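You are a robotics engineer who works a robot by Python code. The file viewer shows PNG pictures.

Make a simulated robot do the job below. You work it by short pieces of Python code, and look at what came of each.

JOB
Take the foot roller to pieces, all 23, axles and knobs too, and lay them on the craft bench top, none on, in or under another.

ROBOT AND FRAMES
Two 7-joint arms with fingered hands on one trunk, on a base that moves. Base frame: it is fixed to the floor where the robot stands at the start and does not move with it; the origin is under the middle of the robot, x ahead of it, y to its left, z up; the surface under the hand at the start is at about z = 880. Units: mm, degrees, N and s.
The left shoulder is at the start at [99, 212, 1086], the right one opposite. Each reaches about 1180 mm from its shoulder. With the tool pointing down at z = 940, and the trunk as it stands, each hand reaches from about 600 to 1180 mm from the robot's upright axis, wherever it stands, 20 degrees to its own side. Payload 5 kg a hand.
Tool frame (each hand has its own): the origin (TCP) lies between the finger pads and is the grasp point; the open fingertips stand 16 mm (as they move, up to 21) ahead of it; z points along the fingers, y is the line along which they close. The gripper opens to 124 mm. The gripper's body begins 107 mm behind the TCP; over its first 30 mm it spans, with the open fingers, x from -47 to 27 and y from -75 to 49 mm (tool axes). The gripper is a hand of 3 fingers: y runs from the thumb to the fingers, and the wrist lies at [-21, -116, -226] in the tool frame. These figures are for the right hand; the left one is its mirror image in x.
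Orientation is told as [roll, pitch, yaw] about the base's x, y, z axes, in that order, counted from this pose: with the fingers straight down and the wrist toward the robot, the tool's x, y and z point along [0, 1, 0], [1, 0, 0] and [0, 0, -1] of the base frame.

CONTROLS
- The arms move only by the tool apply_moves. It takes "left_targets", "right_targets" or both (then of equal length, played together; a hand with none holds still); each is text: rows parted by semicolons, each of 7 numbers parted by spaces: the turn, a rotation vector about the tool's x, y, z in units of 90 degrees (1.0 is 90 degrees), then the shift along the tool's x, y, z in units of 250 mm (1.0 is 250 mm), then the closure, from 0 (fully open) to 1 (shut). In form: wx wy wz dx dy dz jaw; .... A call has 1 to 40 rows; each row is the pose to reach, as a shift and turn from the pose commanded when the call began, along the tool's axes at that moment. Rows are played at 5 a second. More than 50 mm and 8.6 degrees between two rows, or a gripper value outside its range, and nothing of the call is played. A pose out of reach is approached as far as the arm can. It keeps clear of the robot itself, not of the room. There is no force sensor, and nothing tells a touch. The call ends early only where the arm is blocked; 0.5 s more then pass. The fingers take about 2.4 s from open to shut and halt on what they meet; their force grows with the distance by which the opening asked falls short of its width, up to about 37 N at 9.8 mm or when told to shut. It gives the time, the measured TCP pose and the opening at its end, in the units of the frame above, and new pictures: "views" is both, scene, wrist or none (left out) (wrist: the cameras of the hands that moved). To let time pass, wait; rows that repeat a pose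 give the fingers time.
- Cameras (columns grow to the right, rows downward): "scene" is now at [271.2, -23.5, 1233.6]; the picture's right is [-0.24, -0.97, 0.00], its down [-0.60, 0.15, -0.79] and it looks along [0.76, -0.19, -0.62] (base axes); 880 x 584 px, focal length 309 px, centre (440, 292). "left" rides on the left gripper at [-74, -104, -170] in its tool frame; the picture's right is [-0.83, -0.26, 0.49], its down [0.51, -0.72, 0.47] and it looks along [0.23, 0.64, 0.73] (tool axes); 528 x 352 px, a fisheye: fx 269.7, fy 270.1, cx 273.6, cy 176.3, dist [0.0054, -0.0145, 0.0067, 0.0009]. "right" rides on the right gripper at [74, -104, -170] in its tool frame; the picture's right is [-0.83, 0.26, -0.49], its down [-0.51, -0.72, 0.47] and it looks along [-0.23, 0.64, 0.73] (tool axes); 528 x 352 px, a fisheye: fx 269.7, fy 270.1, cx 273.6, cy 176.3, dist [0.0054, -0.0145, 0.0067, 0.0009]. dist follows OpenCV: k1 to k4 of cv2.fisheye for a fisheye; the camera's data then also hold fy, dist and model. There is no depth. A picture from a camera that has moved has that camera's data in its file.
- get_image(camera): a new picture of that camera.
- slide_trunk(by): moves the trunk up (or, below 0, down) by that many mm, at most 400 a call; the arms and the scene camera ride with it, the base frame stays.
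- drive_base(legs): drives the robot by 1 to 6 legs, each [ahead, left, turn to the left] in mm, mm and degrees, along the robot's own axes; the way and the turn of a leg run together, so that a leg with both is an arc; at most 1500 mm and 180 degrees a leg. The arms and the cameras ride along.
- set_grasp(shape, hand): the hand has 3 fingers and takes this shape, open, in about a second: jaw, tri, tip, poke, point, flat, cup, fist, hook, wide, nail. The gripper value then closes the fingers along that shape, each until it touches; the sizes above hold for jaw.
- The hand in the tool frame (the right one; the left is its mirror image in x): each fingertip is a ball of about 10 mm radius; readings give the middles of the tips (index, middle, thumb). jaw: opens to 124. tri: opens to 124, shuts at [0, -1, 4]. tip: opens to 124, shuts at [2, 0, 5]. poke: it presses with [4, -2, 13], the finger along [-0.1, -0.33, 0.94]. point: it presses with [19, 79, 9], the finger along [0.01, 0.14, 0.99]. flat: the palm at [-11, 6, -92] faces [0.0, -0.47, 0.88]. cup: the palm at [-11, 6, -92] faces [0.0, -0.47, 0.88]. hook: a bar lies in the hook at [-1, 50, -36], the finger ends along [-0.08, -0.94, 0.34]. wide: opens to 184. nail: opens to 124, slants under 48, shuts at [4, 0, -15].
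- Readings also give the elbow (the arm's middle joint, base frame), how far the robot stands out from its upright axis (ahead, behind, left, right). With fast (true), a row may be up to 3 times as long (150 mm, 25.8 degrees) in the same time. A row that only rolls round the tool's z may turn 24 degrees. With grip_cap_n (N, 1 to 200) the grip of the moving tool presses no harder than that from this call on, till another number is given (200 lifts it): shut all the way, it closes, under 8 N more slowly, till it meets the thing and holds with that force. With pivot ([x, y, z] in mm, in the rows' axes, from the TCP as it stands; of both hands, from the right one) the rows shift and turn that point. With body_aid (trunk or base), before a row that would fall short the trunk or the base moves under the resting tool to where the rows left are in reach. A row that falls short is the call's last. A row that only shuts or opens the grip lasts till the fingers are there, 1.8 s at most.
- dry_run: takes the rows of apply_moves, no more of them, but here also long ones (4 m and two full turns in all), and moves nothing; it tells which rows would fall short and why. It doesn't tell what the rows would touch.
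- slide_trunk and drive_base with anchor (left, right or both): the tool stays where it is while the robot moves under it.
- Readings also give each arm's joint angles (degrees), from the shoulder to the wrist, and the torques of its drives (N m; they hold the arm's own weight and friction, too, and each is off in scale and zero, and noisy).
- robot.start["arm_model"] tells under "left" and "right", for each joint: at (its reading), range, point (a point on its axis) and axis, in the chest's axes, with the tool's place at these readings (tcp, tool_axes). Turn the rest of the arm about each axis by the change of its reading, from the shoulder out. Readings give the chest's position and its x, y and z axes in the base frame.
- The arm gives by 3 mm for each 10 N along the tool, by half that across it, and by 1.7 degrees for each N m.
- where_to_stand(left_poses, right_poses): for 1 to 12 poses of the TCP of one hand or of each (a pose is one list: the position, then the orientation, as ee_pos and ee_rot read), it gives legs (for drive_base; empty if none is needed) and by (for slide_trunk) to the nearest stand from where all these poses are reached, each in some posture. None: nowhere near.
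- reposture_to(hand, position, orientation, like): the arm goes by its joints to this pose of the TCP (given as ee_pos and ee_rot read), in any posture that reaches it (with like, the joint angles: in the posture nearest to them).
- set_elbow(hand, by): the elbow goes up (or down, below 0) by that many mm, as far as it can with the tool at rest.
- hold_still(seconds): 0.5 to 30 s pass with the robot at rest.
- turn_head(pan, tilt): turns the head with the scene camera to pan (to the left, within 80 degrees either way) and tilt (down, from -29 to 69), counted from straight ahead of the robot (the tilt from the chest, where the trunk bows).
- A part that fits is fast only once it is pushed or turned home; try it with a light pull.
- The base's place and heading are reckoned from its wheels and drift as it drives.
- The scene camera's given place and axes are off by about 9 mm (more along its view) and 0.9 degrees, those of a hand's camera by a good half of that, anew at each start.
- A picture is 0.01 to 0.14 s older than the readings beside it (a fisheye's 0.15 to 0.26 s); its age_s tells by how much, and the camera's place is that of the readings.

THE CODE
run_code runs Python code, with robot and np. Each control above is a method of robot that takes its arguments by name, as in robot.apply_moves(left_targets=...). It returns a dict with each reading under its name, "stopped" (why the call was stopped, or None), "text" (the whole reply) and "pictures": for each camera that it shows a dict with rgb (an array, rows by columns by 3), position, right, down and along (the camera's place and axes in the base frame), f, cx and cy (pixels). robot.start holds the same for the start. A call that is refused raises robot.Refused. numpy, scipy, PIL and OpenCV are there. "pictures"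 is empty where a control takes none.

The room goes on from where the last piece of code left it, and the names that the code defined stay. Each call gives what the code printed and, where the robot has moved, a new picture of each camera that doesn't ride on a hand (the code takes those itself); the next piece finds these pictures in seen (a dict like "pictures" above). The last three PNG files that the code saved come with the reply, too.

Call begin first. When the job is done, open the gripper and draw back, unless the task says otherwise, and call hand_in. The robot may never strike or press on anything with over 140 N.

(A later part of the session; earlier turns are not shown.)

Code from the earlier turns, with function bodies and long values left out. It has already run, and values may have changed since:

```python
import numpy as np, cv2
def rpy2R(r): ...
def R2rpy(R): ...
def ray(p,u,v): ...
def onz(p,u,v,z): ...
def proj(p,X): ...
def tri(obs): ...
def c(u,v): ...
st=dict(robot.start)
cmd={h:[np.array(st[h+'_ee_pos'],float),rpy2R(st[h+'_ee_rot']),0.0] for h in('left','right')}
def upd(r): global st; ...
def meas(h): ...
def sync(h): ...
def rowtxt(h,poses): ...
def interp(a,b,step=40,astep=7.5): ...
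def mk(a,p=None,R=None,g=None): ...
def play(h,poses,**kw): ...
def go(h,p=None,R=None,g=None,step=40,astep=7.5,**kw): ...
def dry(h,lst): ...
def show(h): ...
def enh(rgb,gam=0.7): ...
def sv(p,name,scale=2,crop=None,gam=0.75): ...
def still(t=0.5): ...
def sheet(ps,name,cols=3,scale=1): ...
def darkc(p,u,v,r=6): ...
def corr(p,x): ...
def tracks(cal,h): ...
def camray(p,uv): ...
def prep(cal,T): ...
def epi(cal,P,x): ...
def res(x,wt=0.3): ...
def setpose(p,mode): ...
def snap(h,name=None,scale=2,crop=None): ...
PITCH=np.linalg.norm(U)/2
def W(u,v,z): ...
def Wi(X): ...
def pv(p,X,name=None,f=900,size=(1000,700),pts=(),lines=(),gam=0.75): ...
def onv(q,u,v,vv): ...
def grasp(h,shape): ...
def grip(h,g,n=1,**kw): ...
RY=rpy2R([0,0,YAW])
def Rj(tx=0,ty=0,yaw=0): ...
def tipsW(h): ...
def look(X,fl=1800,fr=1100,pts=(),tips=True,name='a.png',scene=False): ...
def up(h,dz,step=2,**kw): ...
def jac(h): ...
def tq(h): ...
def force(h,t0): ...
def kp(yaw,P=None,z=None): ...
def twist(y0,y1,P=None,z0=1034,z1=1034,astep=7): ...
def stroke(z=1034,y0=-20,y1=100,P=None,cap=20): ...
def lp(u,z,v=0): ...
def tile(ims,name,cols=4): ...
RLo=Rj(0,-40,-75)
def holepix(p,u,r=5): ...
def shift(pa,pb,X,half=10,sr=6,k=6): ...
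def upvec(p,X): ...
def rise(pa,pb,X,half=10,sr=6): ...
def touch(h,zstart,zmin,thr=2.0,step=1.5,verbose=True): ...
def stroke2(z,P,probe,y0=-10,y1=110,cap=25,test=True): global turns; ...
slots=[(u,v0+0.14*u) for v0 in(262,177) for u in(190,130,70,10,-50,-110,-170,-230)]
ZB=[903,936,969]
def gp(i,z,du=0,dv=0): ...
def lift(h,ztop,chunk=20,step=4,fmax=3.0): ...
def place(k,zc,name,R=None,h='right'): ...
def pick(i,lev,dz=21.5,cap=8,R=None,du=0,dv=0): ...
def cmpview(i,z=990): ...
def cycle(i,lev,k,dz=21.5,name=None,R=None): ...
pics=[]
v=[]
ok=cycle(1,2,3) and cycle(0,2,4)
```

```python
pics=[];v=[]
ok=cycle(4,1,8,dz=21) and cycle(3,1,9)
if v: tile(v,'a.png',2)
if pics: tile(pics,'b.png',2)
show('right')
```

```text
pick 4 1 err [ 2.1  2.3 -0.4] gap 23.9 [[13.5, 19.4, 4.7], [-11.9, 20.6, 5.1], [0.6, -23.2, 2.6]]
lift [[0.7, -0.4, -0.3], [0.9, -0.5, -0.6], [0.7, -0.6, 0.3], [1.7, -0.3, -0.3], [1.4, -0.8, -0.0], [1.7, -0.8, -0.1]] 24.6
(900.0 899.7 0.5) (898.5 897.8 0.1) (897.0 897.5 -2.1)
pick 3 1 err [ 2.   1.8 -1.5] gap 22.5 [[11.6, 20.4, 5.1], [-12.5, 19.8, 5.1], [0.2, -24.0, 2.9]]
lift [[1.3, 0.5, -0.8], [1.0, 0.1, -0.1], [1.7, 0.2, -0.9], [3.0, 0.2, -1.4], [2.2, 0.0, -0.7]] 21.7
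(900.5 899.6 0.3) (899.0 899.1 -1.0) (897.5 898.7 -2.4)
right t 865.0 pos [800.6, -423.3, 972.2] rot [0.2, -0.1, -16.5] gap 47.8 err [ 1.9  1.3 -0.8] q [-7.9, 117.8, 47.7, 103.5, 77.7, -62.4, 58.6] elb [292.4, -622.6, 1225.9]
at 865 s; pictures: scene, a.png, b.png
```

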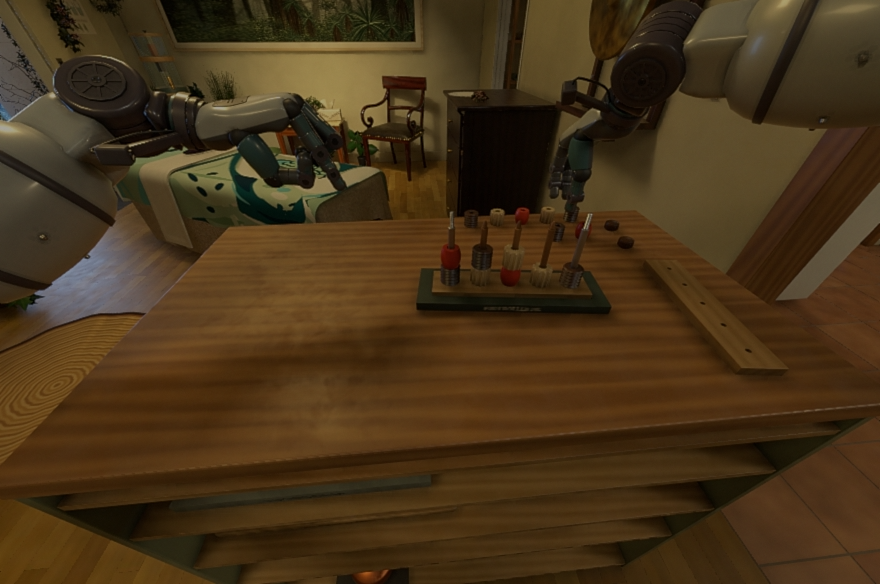

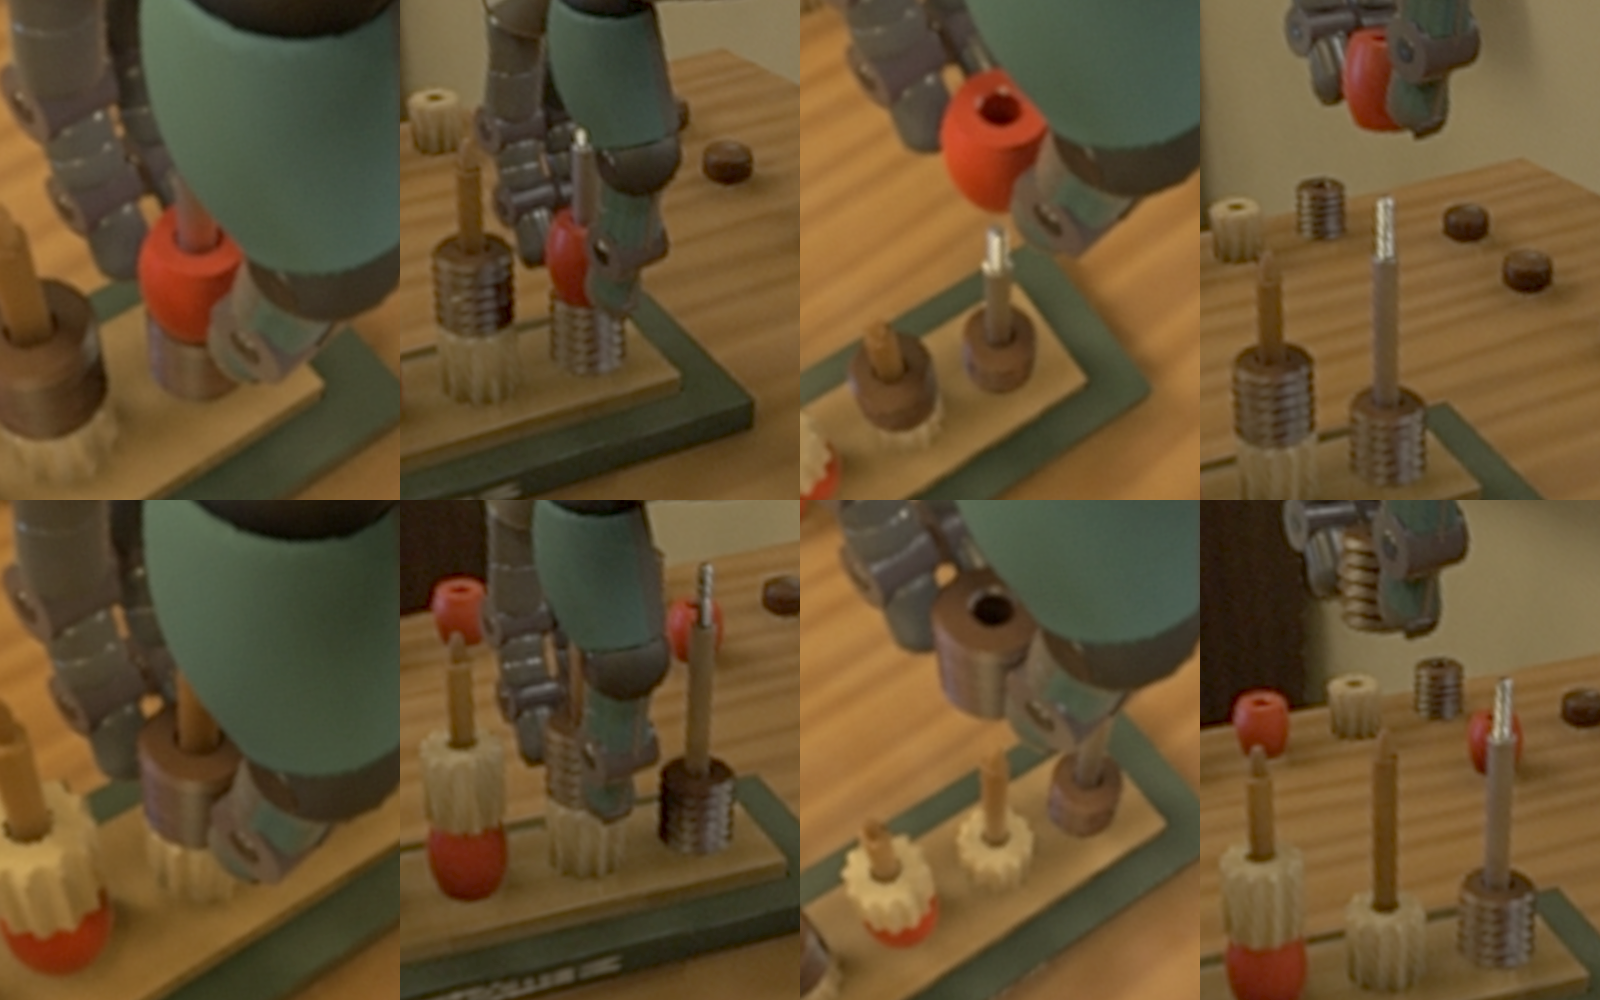

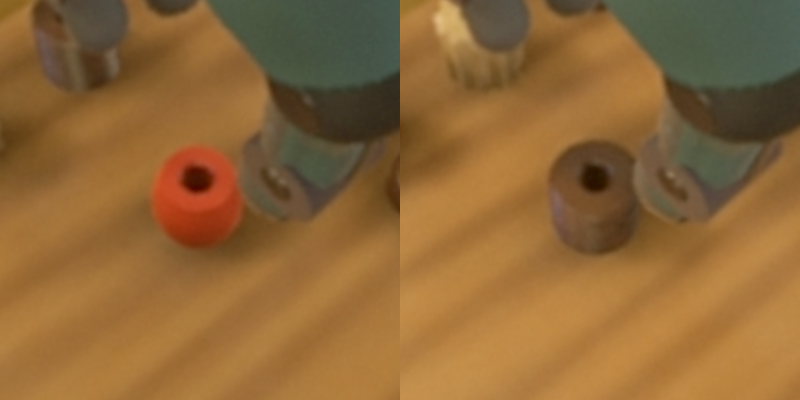

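```python
pics=[];v=[]
ok=cycle(2,1,10) and cycle(1,1,11)
if ok:
    ok=pick(0,1,21);v.append(cmpview(0,960))
    l=snap('left');pv(l,W(-2*PITCH,0,1000),'c.png',f=1200,size=(800,900),pts=[W(-2*PITCH,0,z) for z in(1027,1040,1050,1060,1070)])
if v: tile(v,'a.png',2)
if pics: tile(pics,'b.png',2)
show('right')
```

```text
pick 2 1 err [ 1.2  0.7 -0.1] gap 21.7 [[12.7, 19.3, 5.6], [-12.6, 20.4, 5.5], [-0.5, -22.5, 2.7]]
lift [[1.3, -0.1, 0.3], [1.9, -0.2, -0.3], [2.6, 0.1, -0.4], [3.5, 0.4, -1.2], [3.0, 0.1, 0.0]] 20.1
(900.5 899.0 -0.4) (899.0 898.3 -0.6) (897.5 897.6 -2.8)
pick 1 1 err [ 2.2  2.2 -0.7] gap 23.7 [[11.5, 20.9, 5.4], [-12.3, 20.6, 4.3], [0.0, -23.4, 2.8]]
lift [[0.2, -0.3, 0.1], [0.7, 0.0, -0.3], [1.9, 0.2, -0.9], [3.0, 0.5, -1.6], [2.6, 0.5, -1.1]] 24.3
(900.5 900.5 0.7) (899.0 900.3 0.2) (897.5 898.2 -0.5) (896.0 898.8 -2.3)
pick 0 1 err [1.5 2.5 0. ] gap 24.4 [[11.4, 20.8, 4.7], [-11.8, 22.1, 4.1], [0.2, -22.3, 2.7]]
right t 942.4 pos [677.1, -148.7, 956.3] rot [0.3, -0.1, -16.5] gap 24.4 err [1.4 2.5 0.1] q [-7.2, 137.0, 52.8, 126.9, 75.8, -71.1, 98.8] elb [379.3, -515.2, 1315.0]
at 942 s; pictures: scene, c.png, a.png, b.png
```

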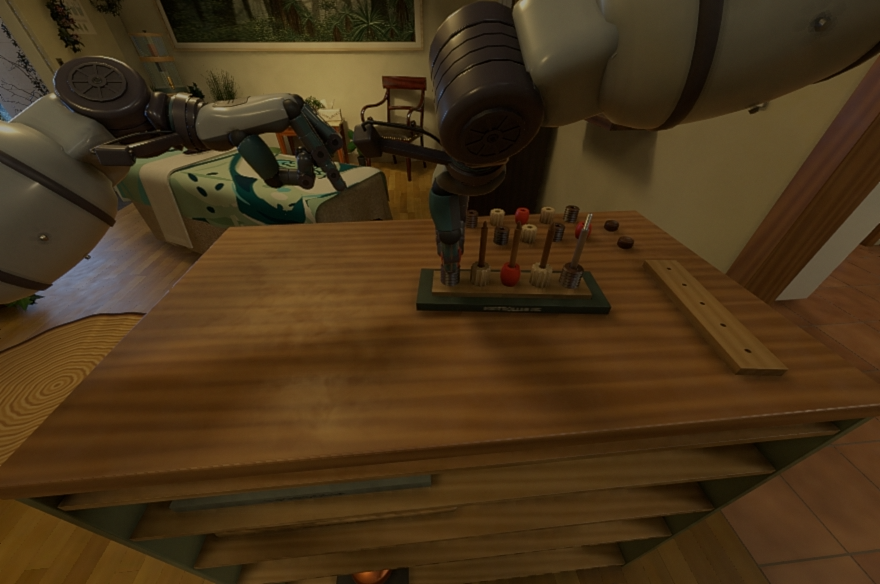

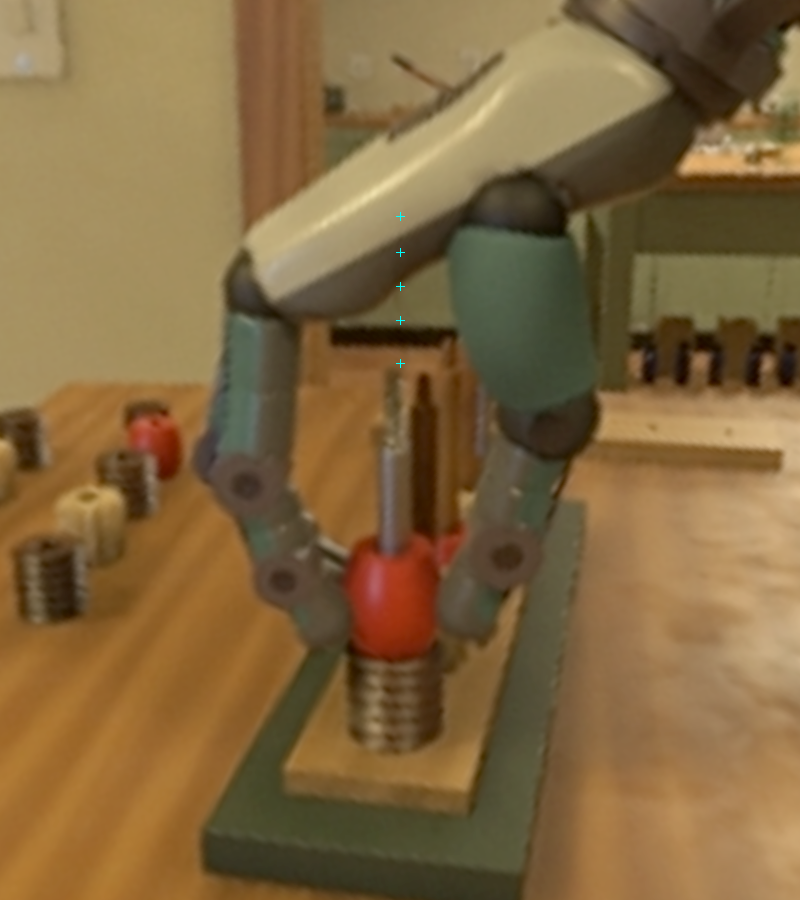

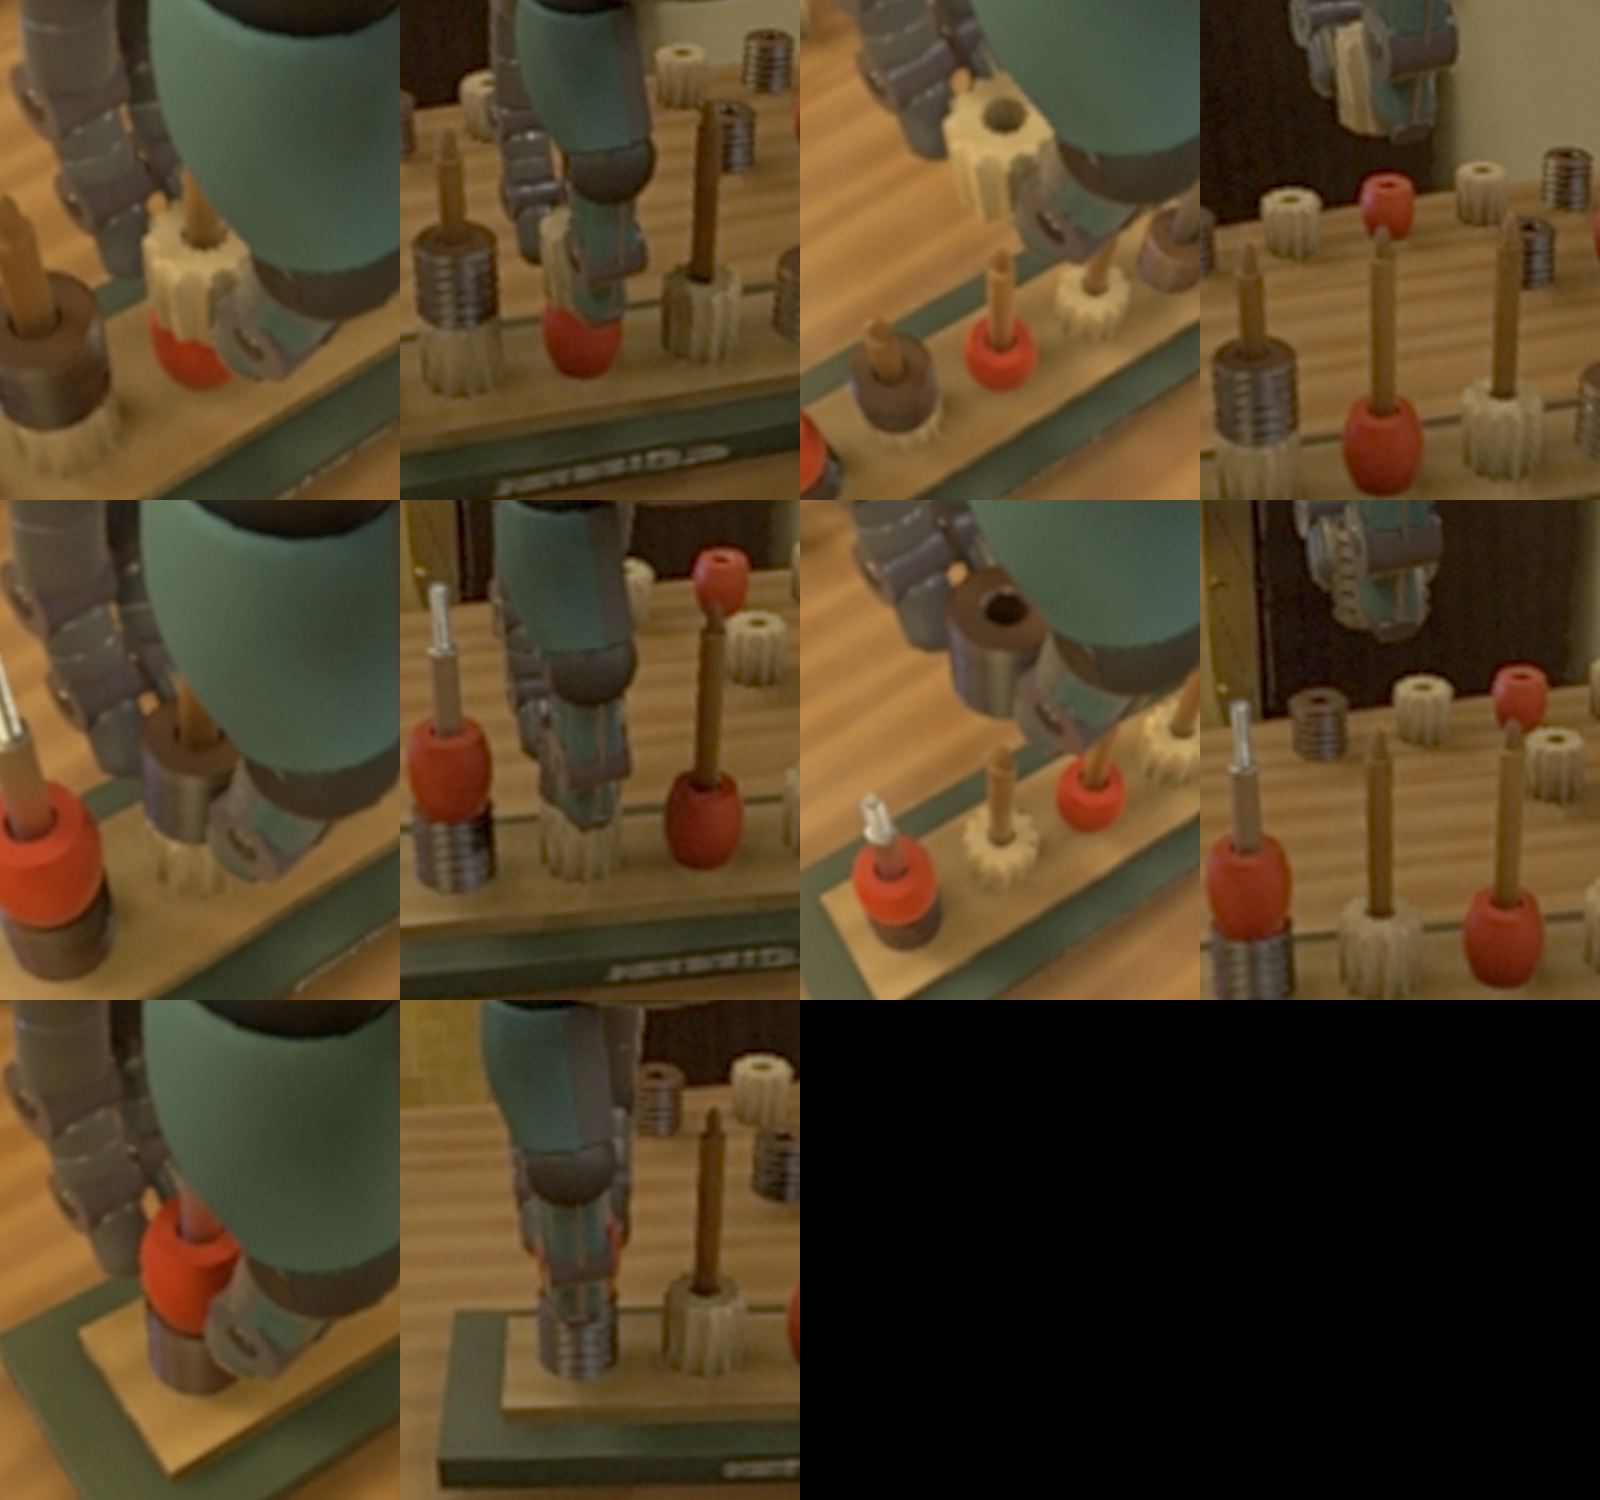

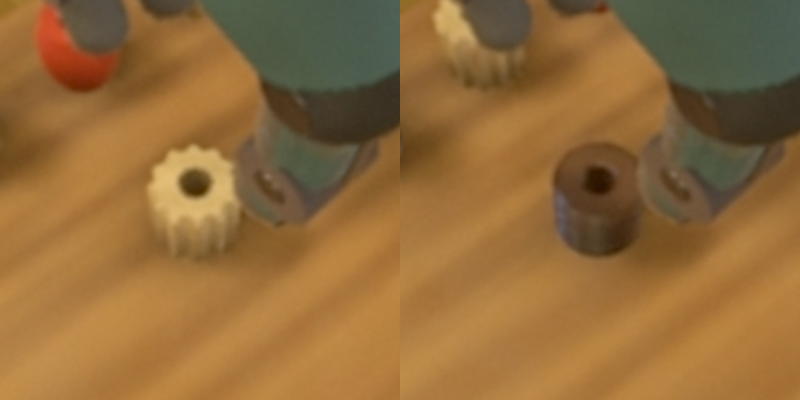

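```python
pics=[];v=[]
ok=lift('right',1060);go('right',[*cmd['right'][0][:2],1075],step=12);still();v.append(cmpview(0,1010))
ok=ok and place(12,898.5,'r0m')
R40=Rj(0,0,35)
for k in (5,13,6,14,7,15):
    u,v_=slots[k];print(k,dry('right',[([*cmd['right'][0][:2],1075],None),(gp(2,1075),RY),(W(u,v_,1075),R40),(W(u,v_,895),R40)])[:150])
tile(v,'a.png',2);tile(pics,'b.png',2)
```

```text
lift [[1.2, -0.1, -0.9], [0.6, 0.2, -0.3], [1.5, 0.7, -0.7], [1.6, 0.7, -0.6], [2.5, 0.7, -1.4], [2.2, 0.7, -0.8]] 26.0
(900.0 900.9 0.1) (898.5 898.9 -0.3) (897.0 898.0 -0.9) (895.5 897.6 -2.4)
5 every row is in reach
right fingertips at the last pose, as now bent (base frame): [[948.0, -184.0, 890.0], [956.0, -206.0, 890.0], [885.0, -217.0, 89
13 every row is in reach
right fingertips at the last pose, as now bent (base frame): [[866.0, -160.0, 890.0], [875.0, -182.0, 890.0], [803.0, -193.0, 89
6 every row is in reach
right fingertips at the last pose, as now bent (base frame): [[957.0, -124.0, 890.0], [965.0, -146.0, 890.0], [894.0, -157.0, 89
14 every row is in reach
right fingertips at the last pose, as now bent (base frame): [[875.0, -100.0, 890.0], [884.0, -122.0, 890.0], [813.0, -133.0, 89
7 right hand would fall short: row 3, 4 (row 3: joint 2 at its end (1 is at the shoulder); short by 18.0 mm and 2.0 degrees; another posture of the arm 
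15 every row is in reach
right fingertips at the last pose, as now bent (base frame): [[884.0, -40.0, 890.0], [893.0, -62.0, 890.0], [822.0, -73.0, 891.0
at 966 s; pictures: scene, a.png, b.png
```

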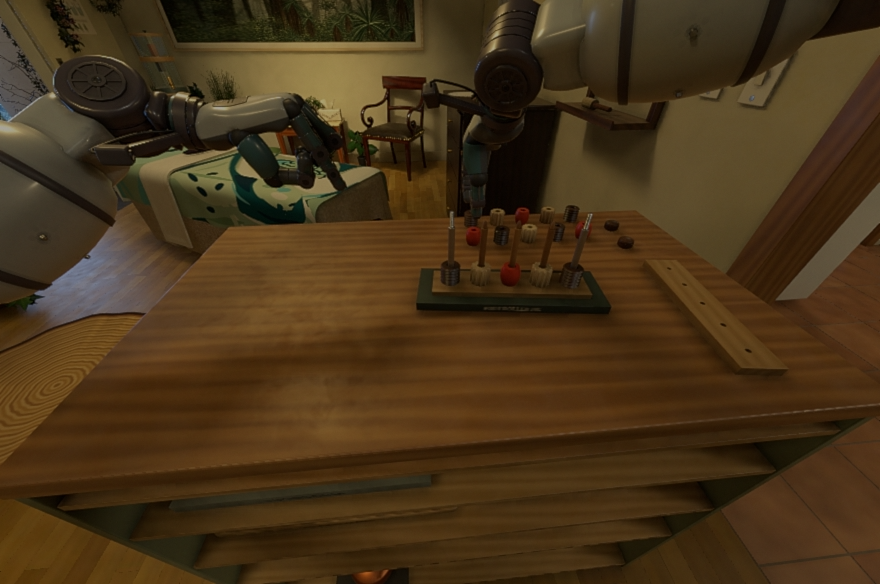

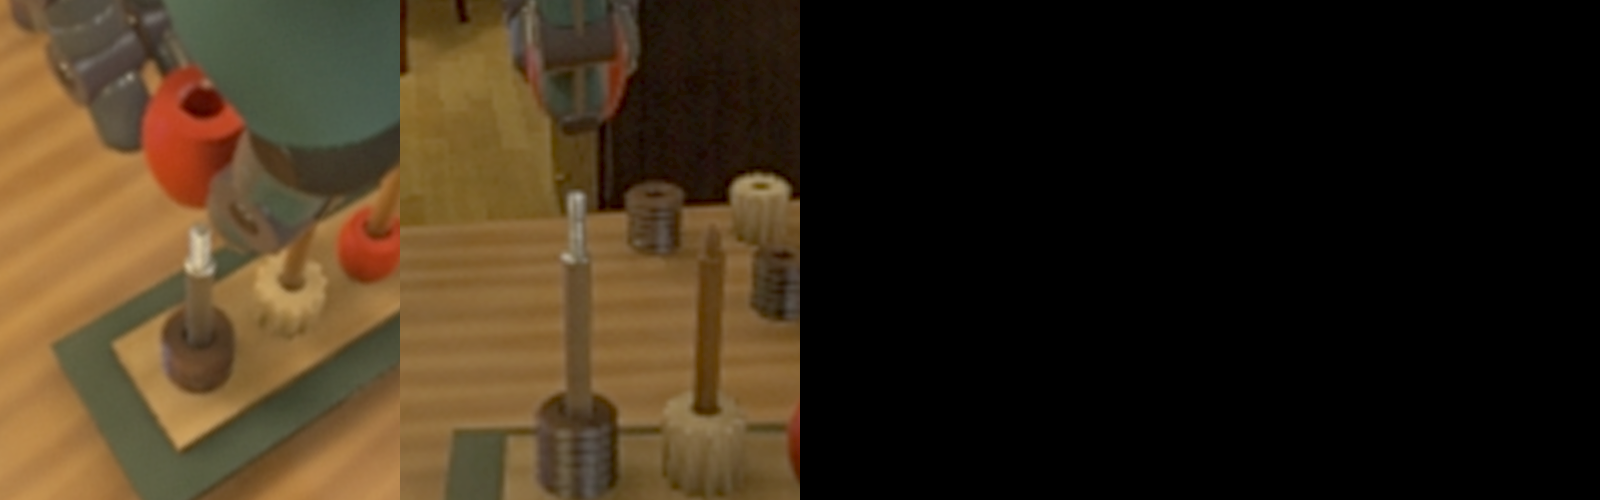

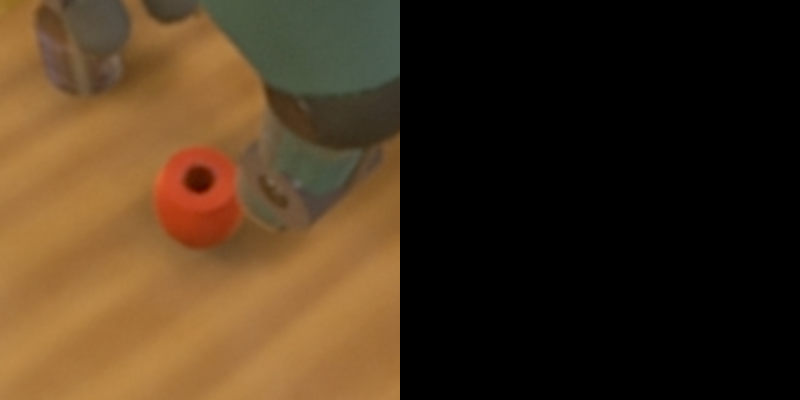

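```python
BIAS=np.array([1.3,1.9,0.3])
pics=[];v=[]
go('left',W(-310,40,1050),RLo,step=20)
ok=pick(1,0,25);v.append(cmpview(1,940))
l=snap('left');pv(l,W(-PITCH,0,980),'c.png',f=1400,size=(800,900))
show('right')
if ok:
    ok=lift('right',1045)
    if ok:
        go('right',[*cmd['right'][0][:2],1075],step=12);still();v.append(cmpview(1,1010));ok=place(5,902.5,'r1b',R40)
if v: tile(v,'a.png',2)
if pics: tile(pics,'b.png',2)
```

```text
pick 1 0 err [-0.9  1.3 -1.5] gap 24.3 [[13.0, 20.5, 5.4], [-11.9, 19.6, 3.4], [-0.5, -24.1, 2.4]]
right t 977.1 pos [660.7, -196.8, 926.3] rot [0.4, 0.0, -16.4] gap 24.3 err [-0.8  1.3 -1.4] q [-7.8, 129.9, 49.7, 130.6, 70.5, -70.9, 97.1] elb [349.7, -558.5, 1284.7]
lift [[1.5, -0.2, -1.0], [2.3, -0.2, -1.4], [3.1, 0.2, -1.4], [3.5, 0.3, -2.2], [4.2, 0.7, -2.6], [4.0, 0.4, -1.7]] 24.4
(904.0 902.0 -0.1) (902.5 902.6 -0.5) (901.0 901.1 -0.8) (899.5 900.6 -2.5)
at 1007 s; pictures: scene, c.png, a.png, b.png
```

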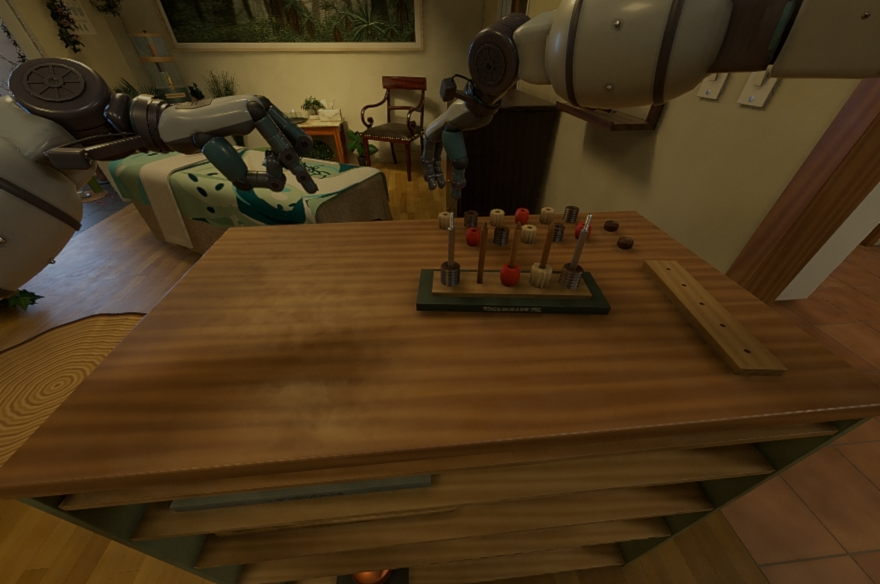

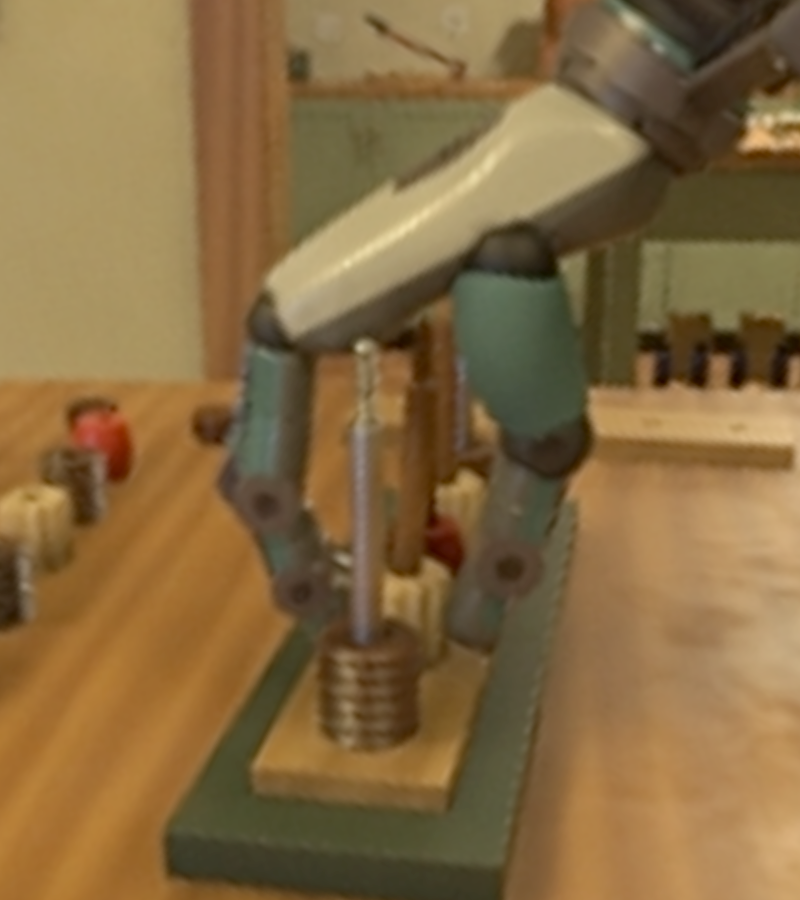

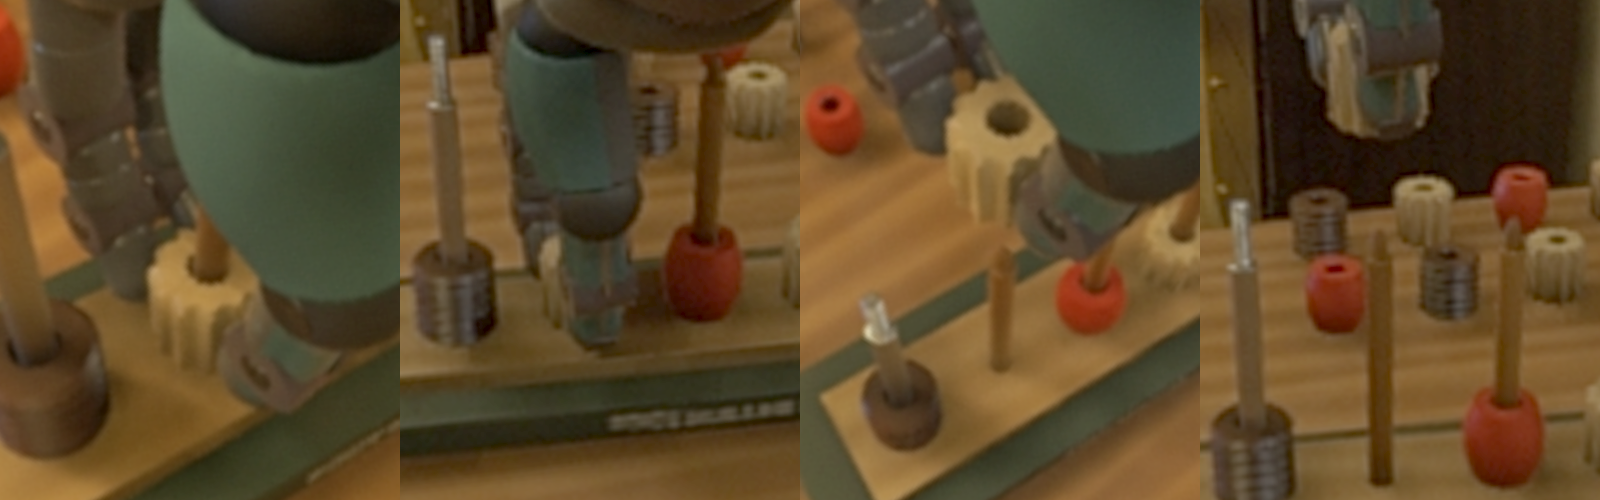

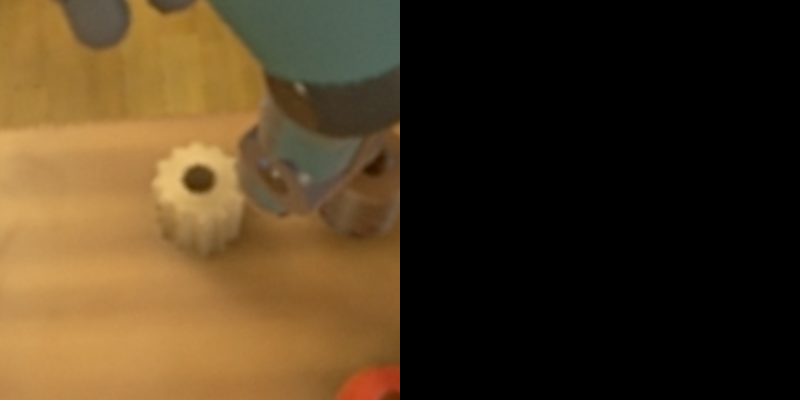

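```python
pics=[];v=[]
ok=cycle(2,0,6,dz=23.5,R=R40) and cycle(3,0,13,dz=25,R=R40)
if v: tile(v,'a.png',2)
if pics: tile(pics,'b.png',2)
```

```text
pick 2 0 err [ 0.2  1.  -0.1] gap 24.7 [[12.7, 21.9, 5.2], [-13.0, 19.5, 4.7], [-0.1, -21.6, 3.4]]
lift [[0.4, -0.1, 0.6], [2.0, 0.3, -1.5], [1.9, 0.9, -1.1], [2.5, 0.1, -0.8], [2.7, 0.2, -1.6], [3.3, 0.3, -1.2]] 22.6
(902.5 903.4 -0.7) (901.0 900.1 -1.2) (899.5 900.0 -2.2)
pick 3 0 err [1.7 2.1 0. ] gap 21.7 [[11.8, 21.1, 4.4], [-12.5, 20.0, 5.0], [1.0, -22.1, 4.2]]
lift [[1.2, -0.1, -0.5], [1.7, 0.0, -0.7], [2.2, 0.0, -1.0], [2.5, -0.1, -1.1], [2.9, -0.1, -0.8], [3.3, 0.5, -1.1]] 21.0
(904.0 905.3 -0.2) (902.5 902.1 -0.1) (901.0 901.6 -1.5)
at 1078 s; pictures: scene, a.png, b.png
```

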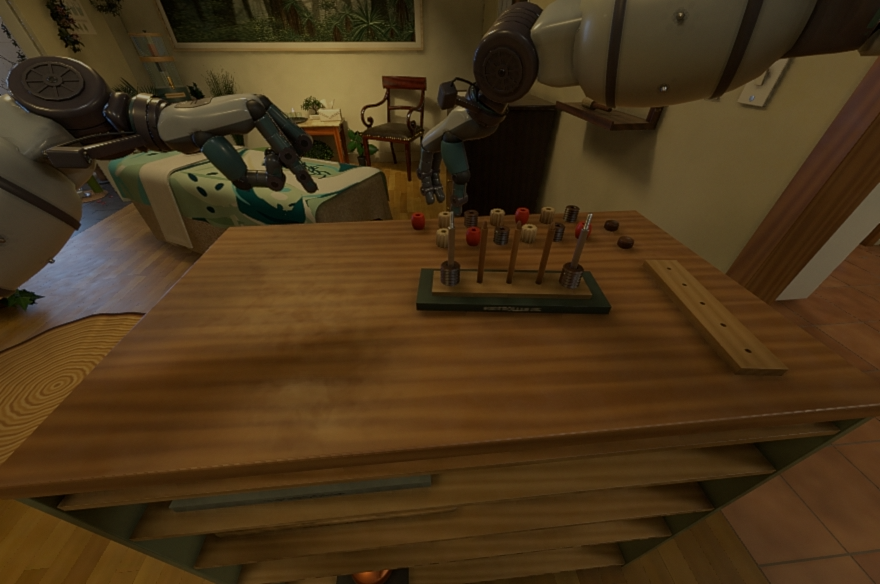

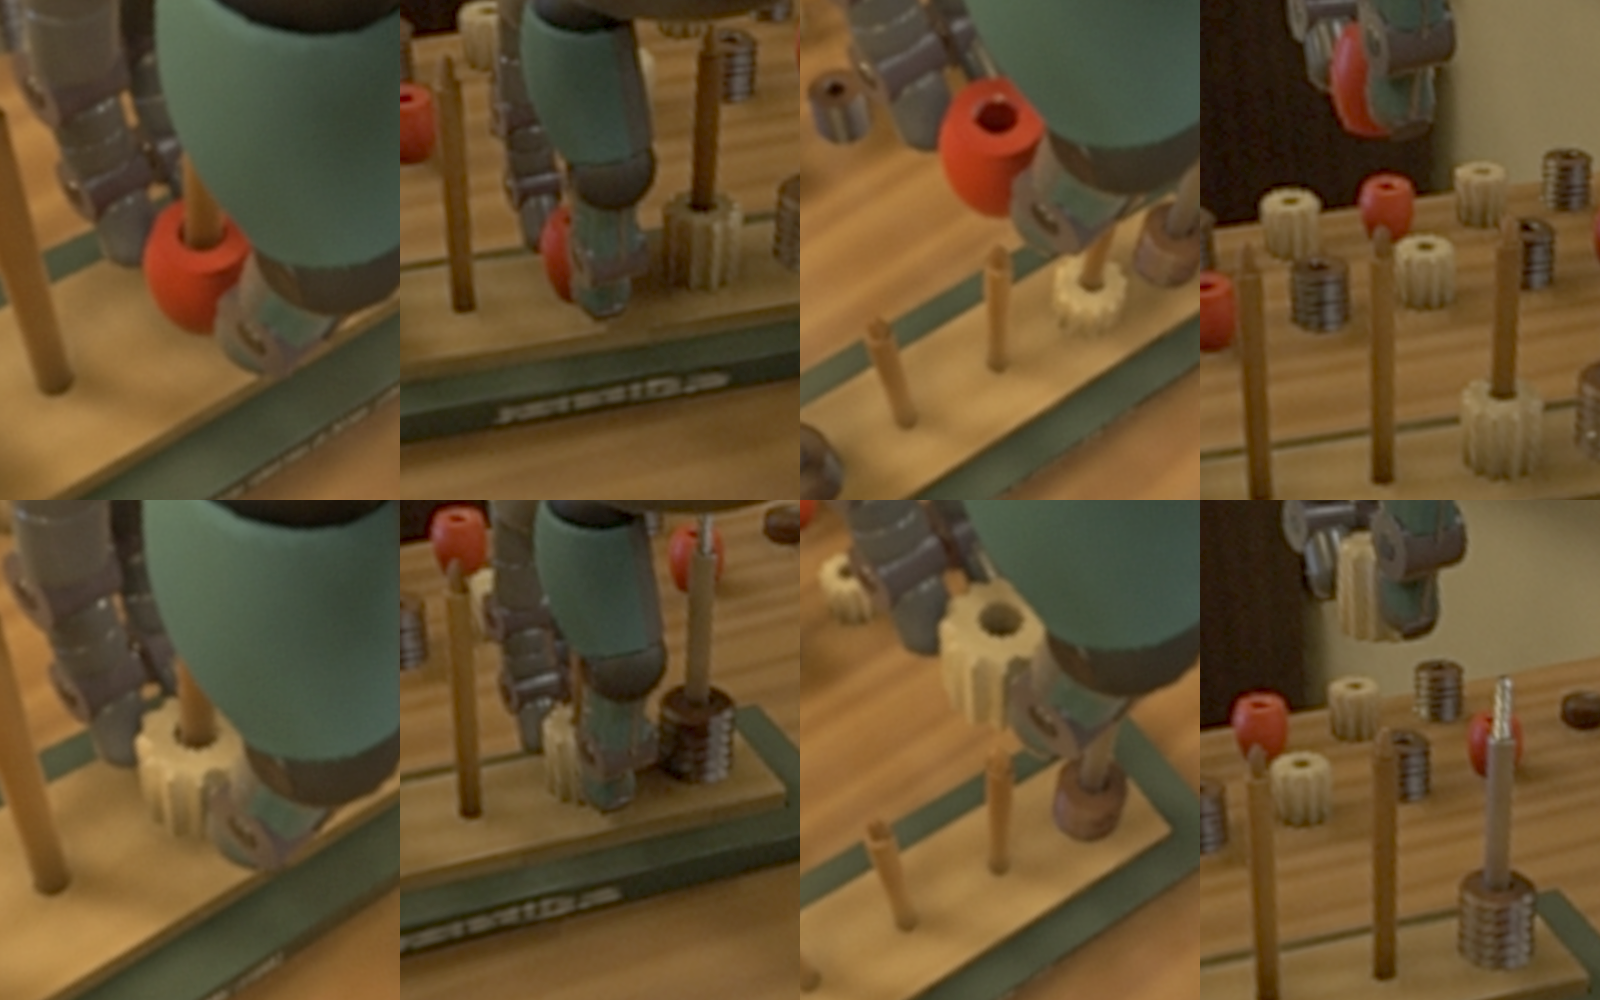

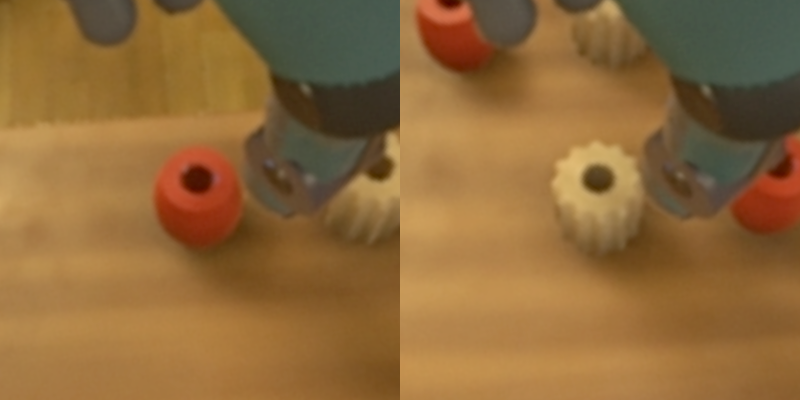

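```python
R4=Rj(0,4,0)
go('right',[*cmd['right'][0][:2],1075],step=30);go('right',gp(0,1075),R4,step=35);go('right',gp(0,1040),step=15);go('right',gp(0,942),step=10);still();show('right')
l=snap('left');pv(l,W(-2*PITCH,0,985),'a.png',f=1800,size=(800,900))
print(touch('right',938,932.1,thr=1.3));show('right')
l=snap('left');pv(l,W(-2*PITCH,0,985),'b.png',f=1800,size=(800,900));
```

```text
right t 1084.3 pos [678.0, -148.7, 940.1] rot [0.2, 4.0, -16.6] gap 47.5 err [ 2.6  3.1 -1.6] q [-7.0, 138.1, 50.4, 125.1, 79.7, -68.3, 96.8] elb [378.3, -507.7, 1318.9]
(936.5 934.2 -0.3) (935.0 933.4 -0.4) (933.5 933.5 0.1) (932.0 932.9 -0.7)
False
right t 1089.8 pos [677.3, -149.5, 932.9] rot [0.2, 4.0, -16.6] gap 47.5 err [1.9 2.3 0.9] q [-7.5, 138.1, 49.9, 125.4, 78.7, -67.9, 97.5] elb [381.8, -512.8, 1319.2]
at 1090 s; pictures: scene, a.png, b.png
```

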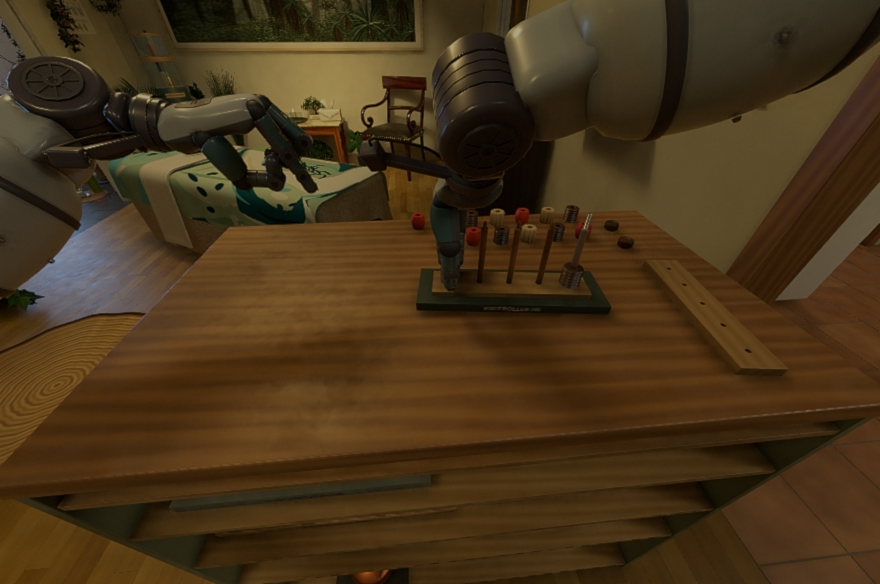

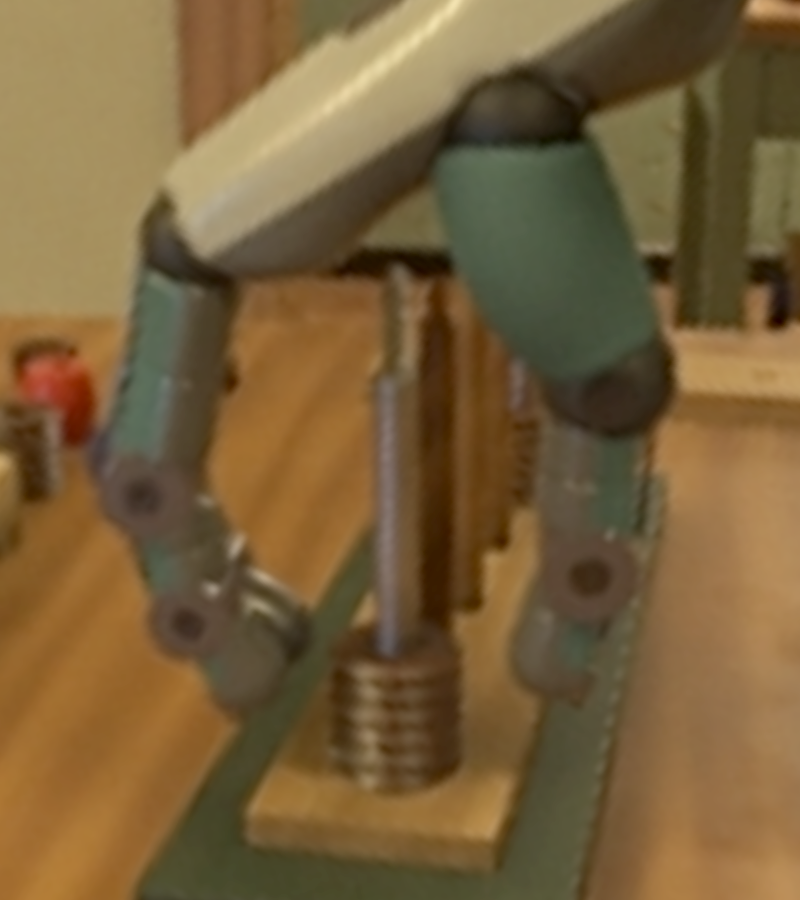

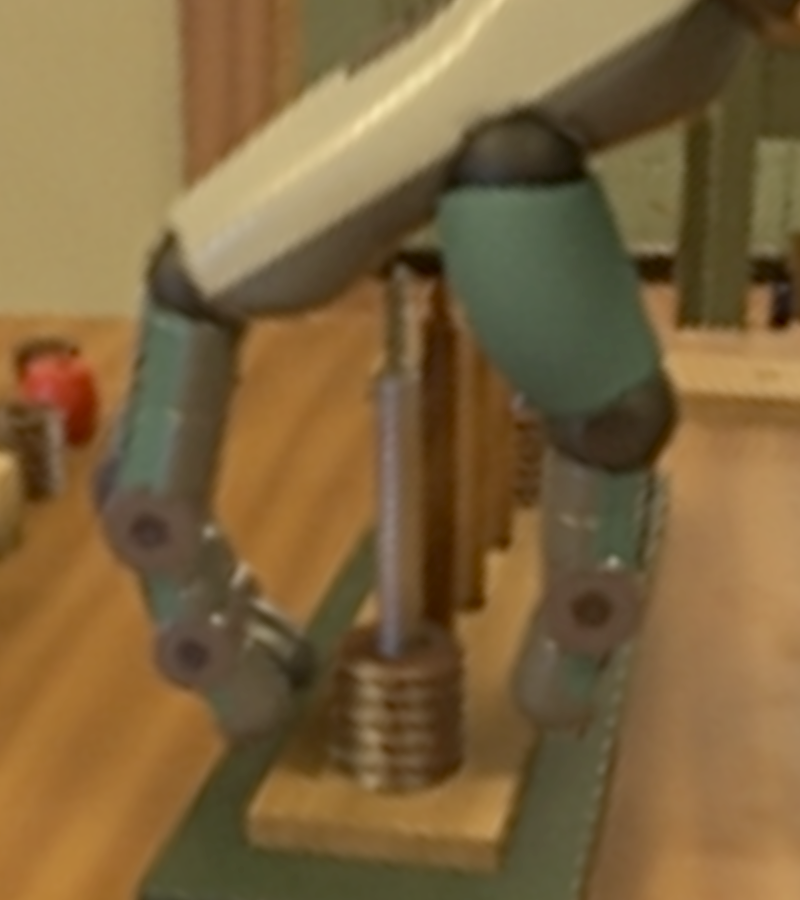

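```python
pics=[];v=[]
def finish(i,k,R,name):
    grip('right',0.72);grip('right',1.0,2,grip_cap_n=8);still();print(st['right_finger_gap'],st['right_fingertips']);v.append(cmpview(i,940))
    if not 19<st['right_finger_gap']<30: return False
    if not lift('right',1066): return False
    go('right',[*cmd['right'][0][:2],1085],step=12);still();v.append(cmpview(i,1010))
    if not 19<st['right_finger_gap']<30: return False
    return place(k,910,name,R)
ok=finish(0,14,Rj(0,4,35),'r0b')
if ok:
    go('right',[*cmd['right'][0][:2],1075],step=30);go('right',gp(4,1075),R4,step=35);go('right',gp(4,1040),step=15);go('right',gp(4,942),step=10)
    touch('right',938,932.1,thr=1.3)
    ok=finish(4,(195,115),R4,'r4b')
if v: tile(v,'a.png',2)
if pics: tile(pics,'b.png',2)
```

```text
23.7 [[14.1, 21.4, 4.8], [-12.3, 20.8, 5.0], [-0.1, -21.8, 3.8]]
lift [[0.7, -0.6, 0.9], [1.6, 0.2, -0.2], [1.8, 0.1, -0.1], [2.7, 0.7, -0.5], [3.0, 0.3, -1.4], [3.5, 0.4, -1.1], [3.9, 0.3, -1.4]] 23.6
(911.5 912.7 -0.4) (910.0 910.3 -0.2) (908.5 908.1 -0.1) (907.0 906.4 -1.0) (905.5 906.1 -2.4)
(936.5 935.9 0.4) (935.0 935.0 0.2) (933.5 933.9 0.7) (932.0 932.0 0.3)
26.3 [[12.1, 20.8, 4.4], [-12.0, 20.0, 3.9], [-0.3, -24.0, 3.2]]
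lift [[0.5, -0.2, -0.5], [2.2, 0.0, -0.8], [2.0, -0.3, -0.7], [1.7, -0.4, -0.4], [2.6, -0.4, -0.1], [2.5, -1.0, -0.2], [2.7, -0.9, 0.3]] 24.4
(911.5 912.5 0.1) (910.0 910.4 -0.1) (908.5 907.6 0.2) (907.0 907.5 0.3) (905.5 905.8 -1.0) (904.0 905.3 -2.4)
at 1163 s; pictures: scene, a.png, b.png
```

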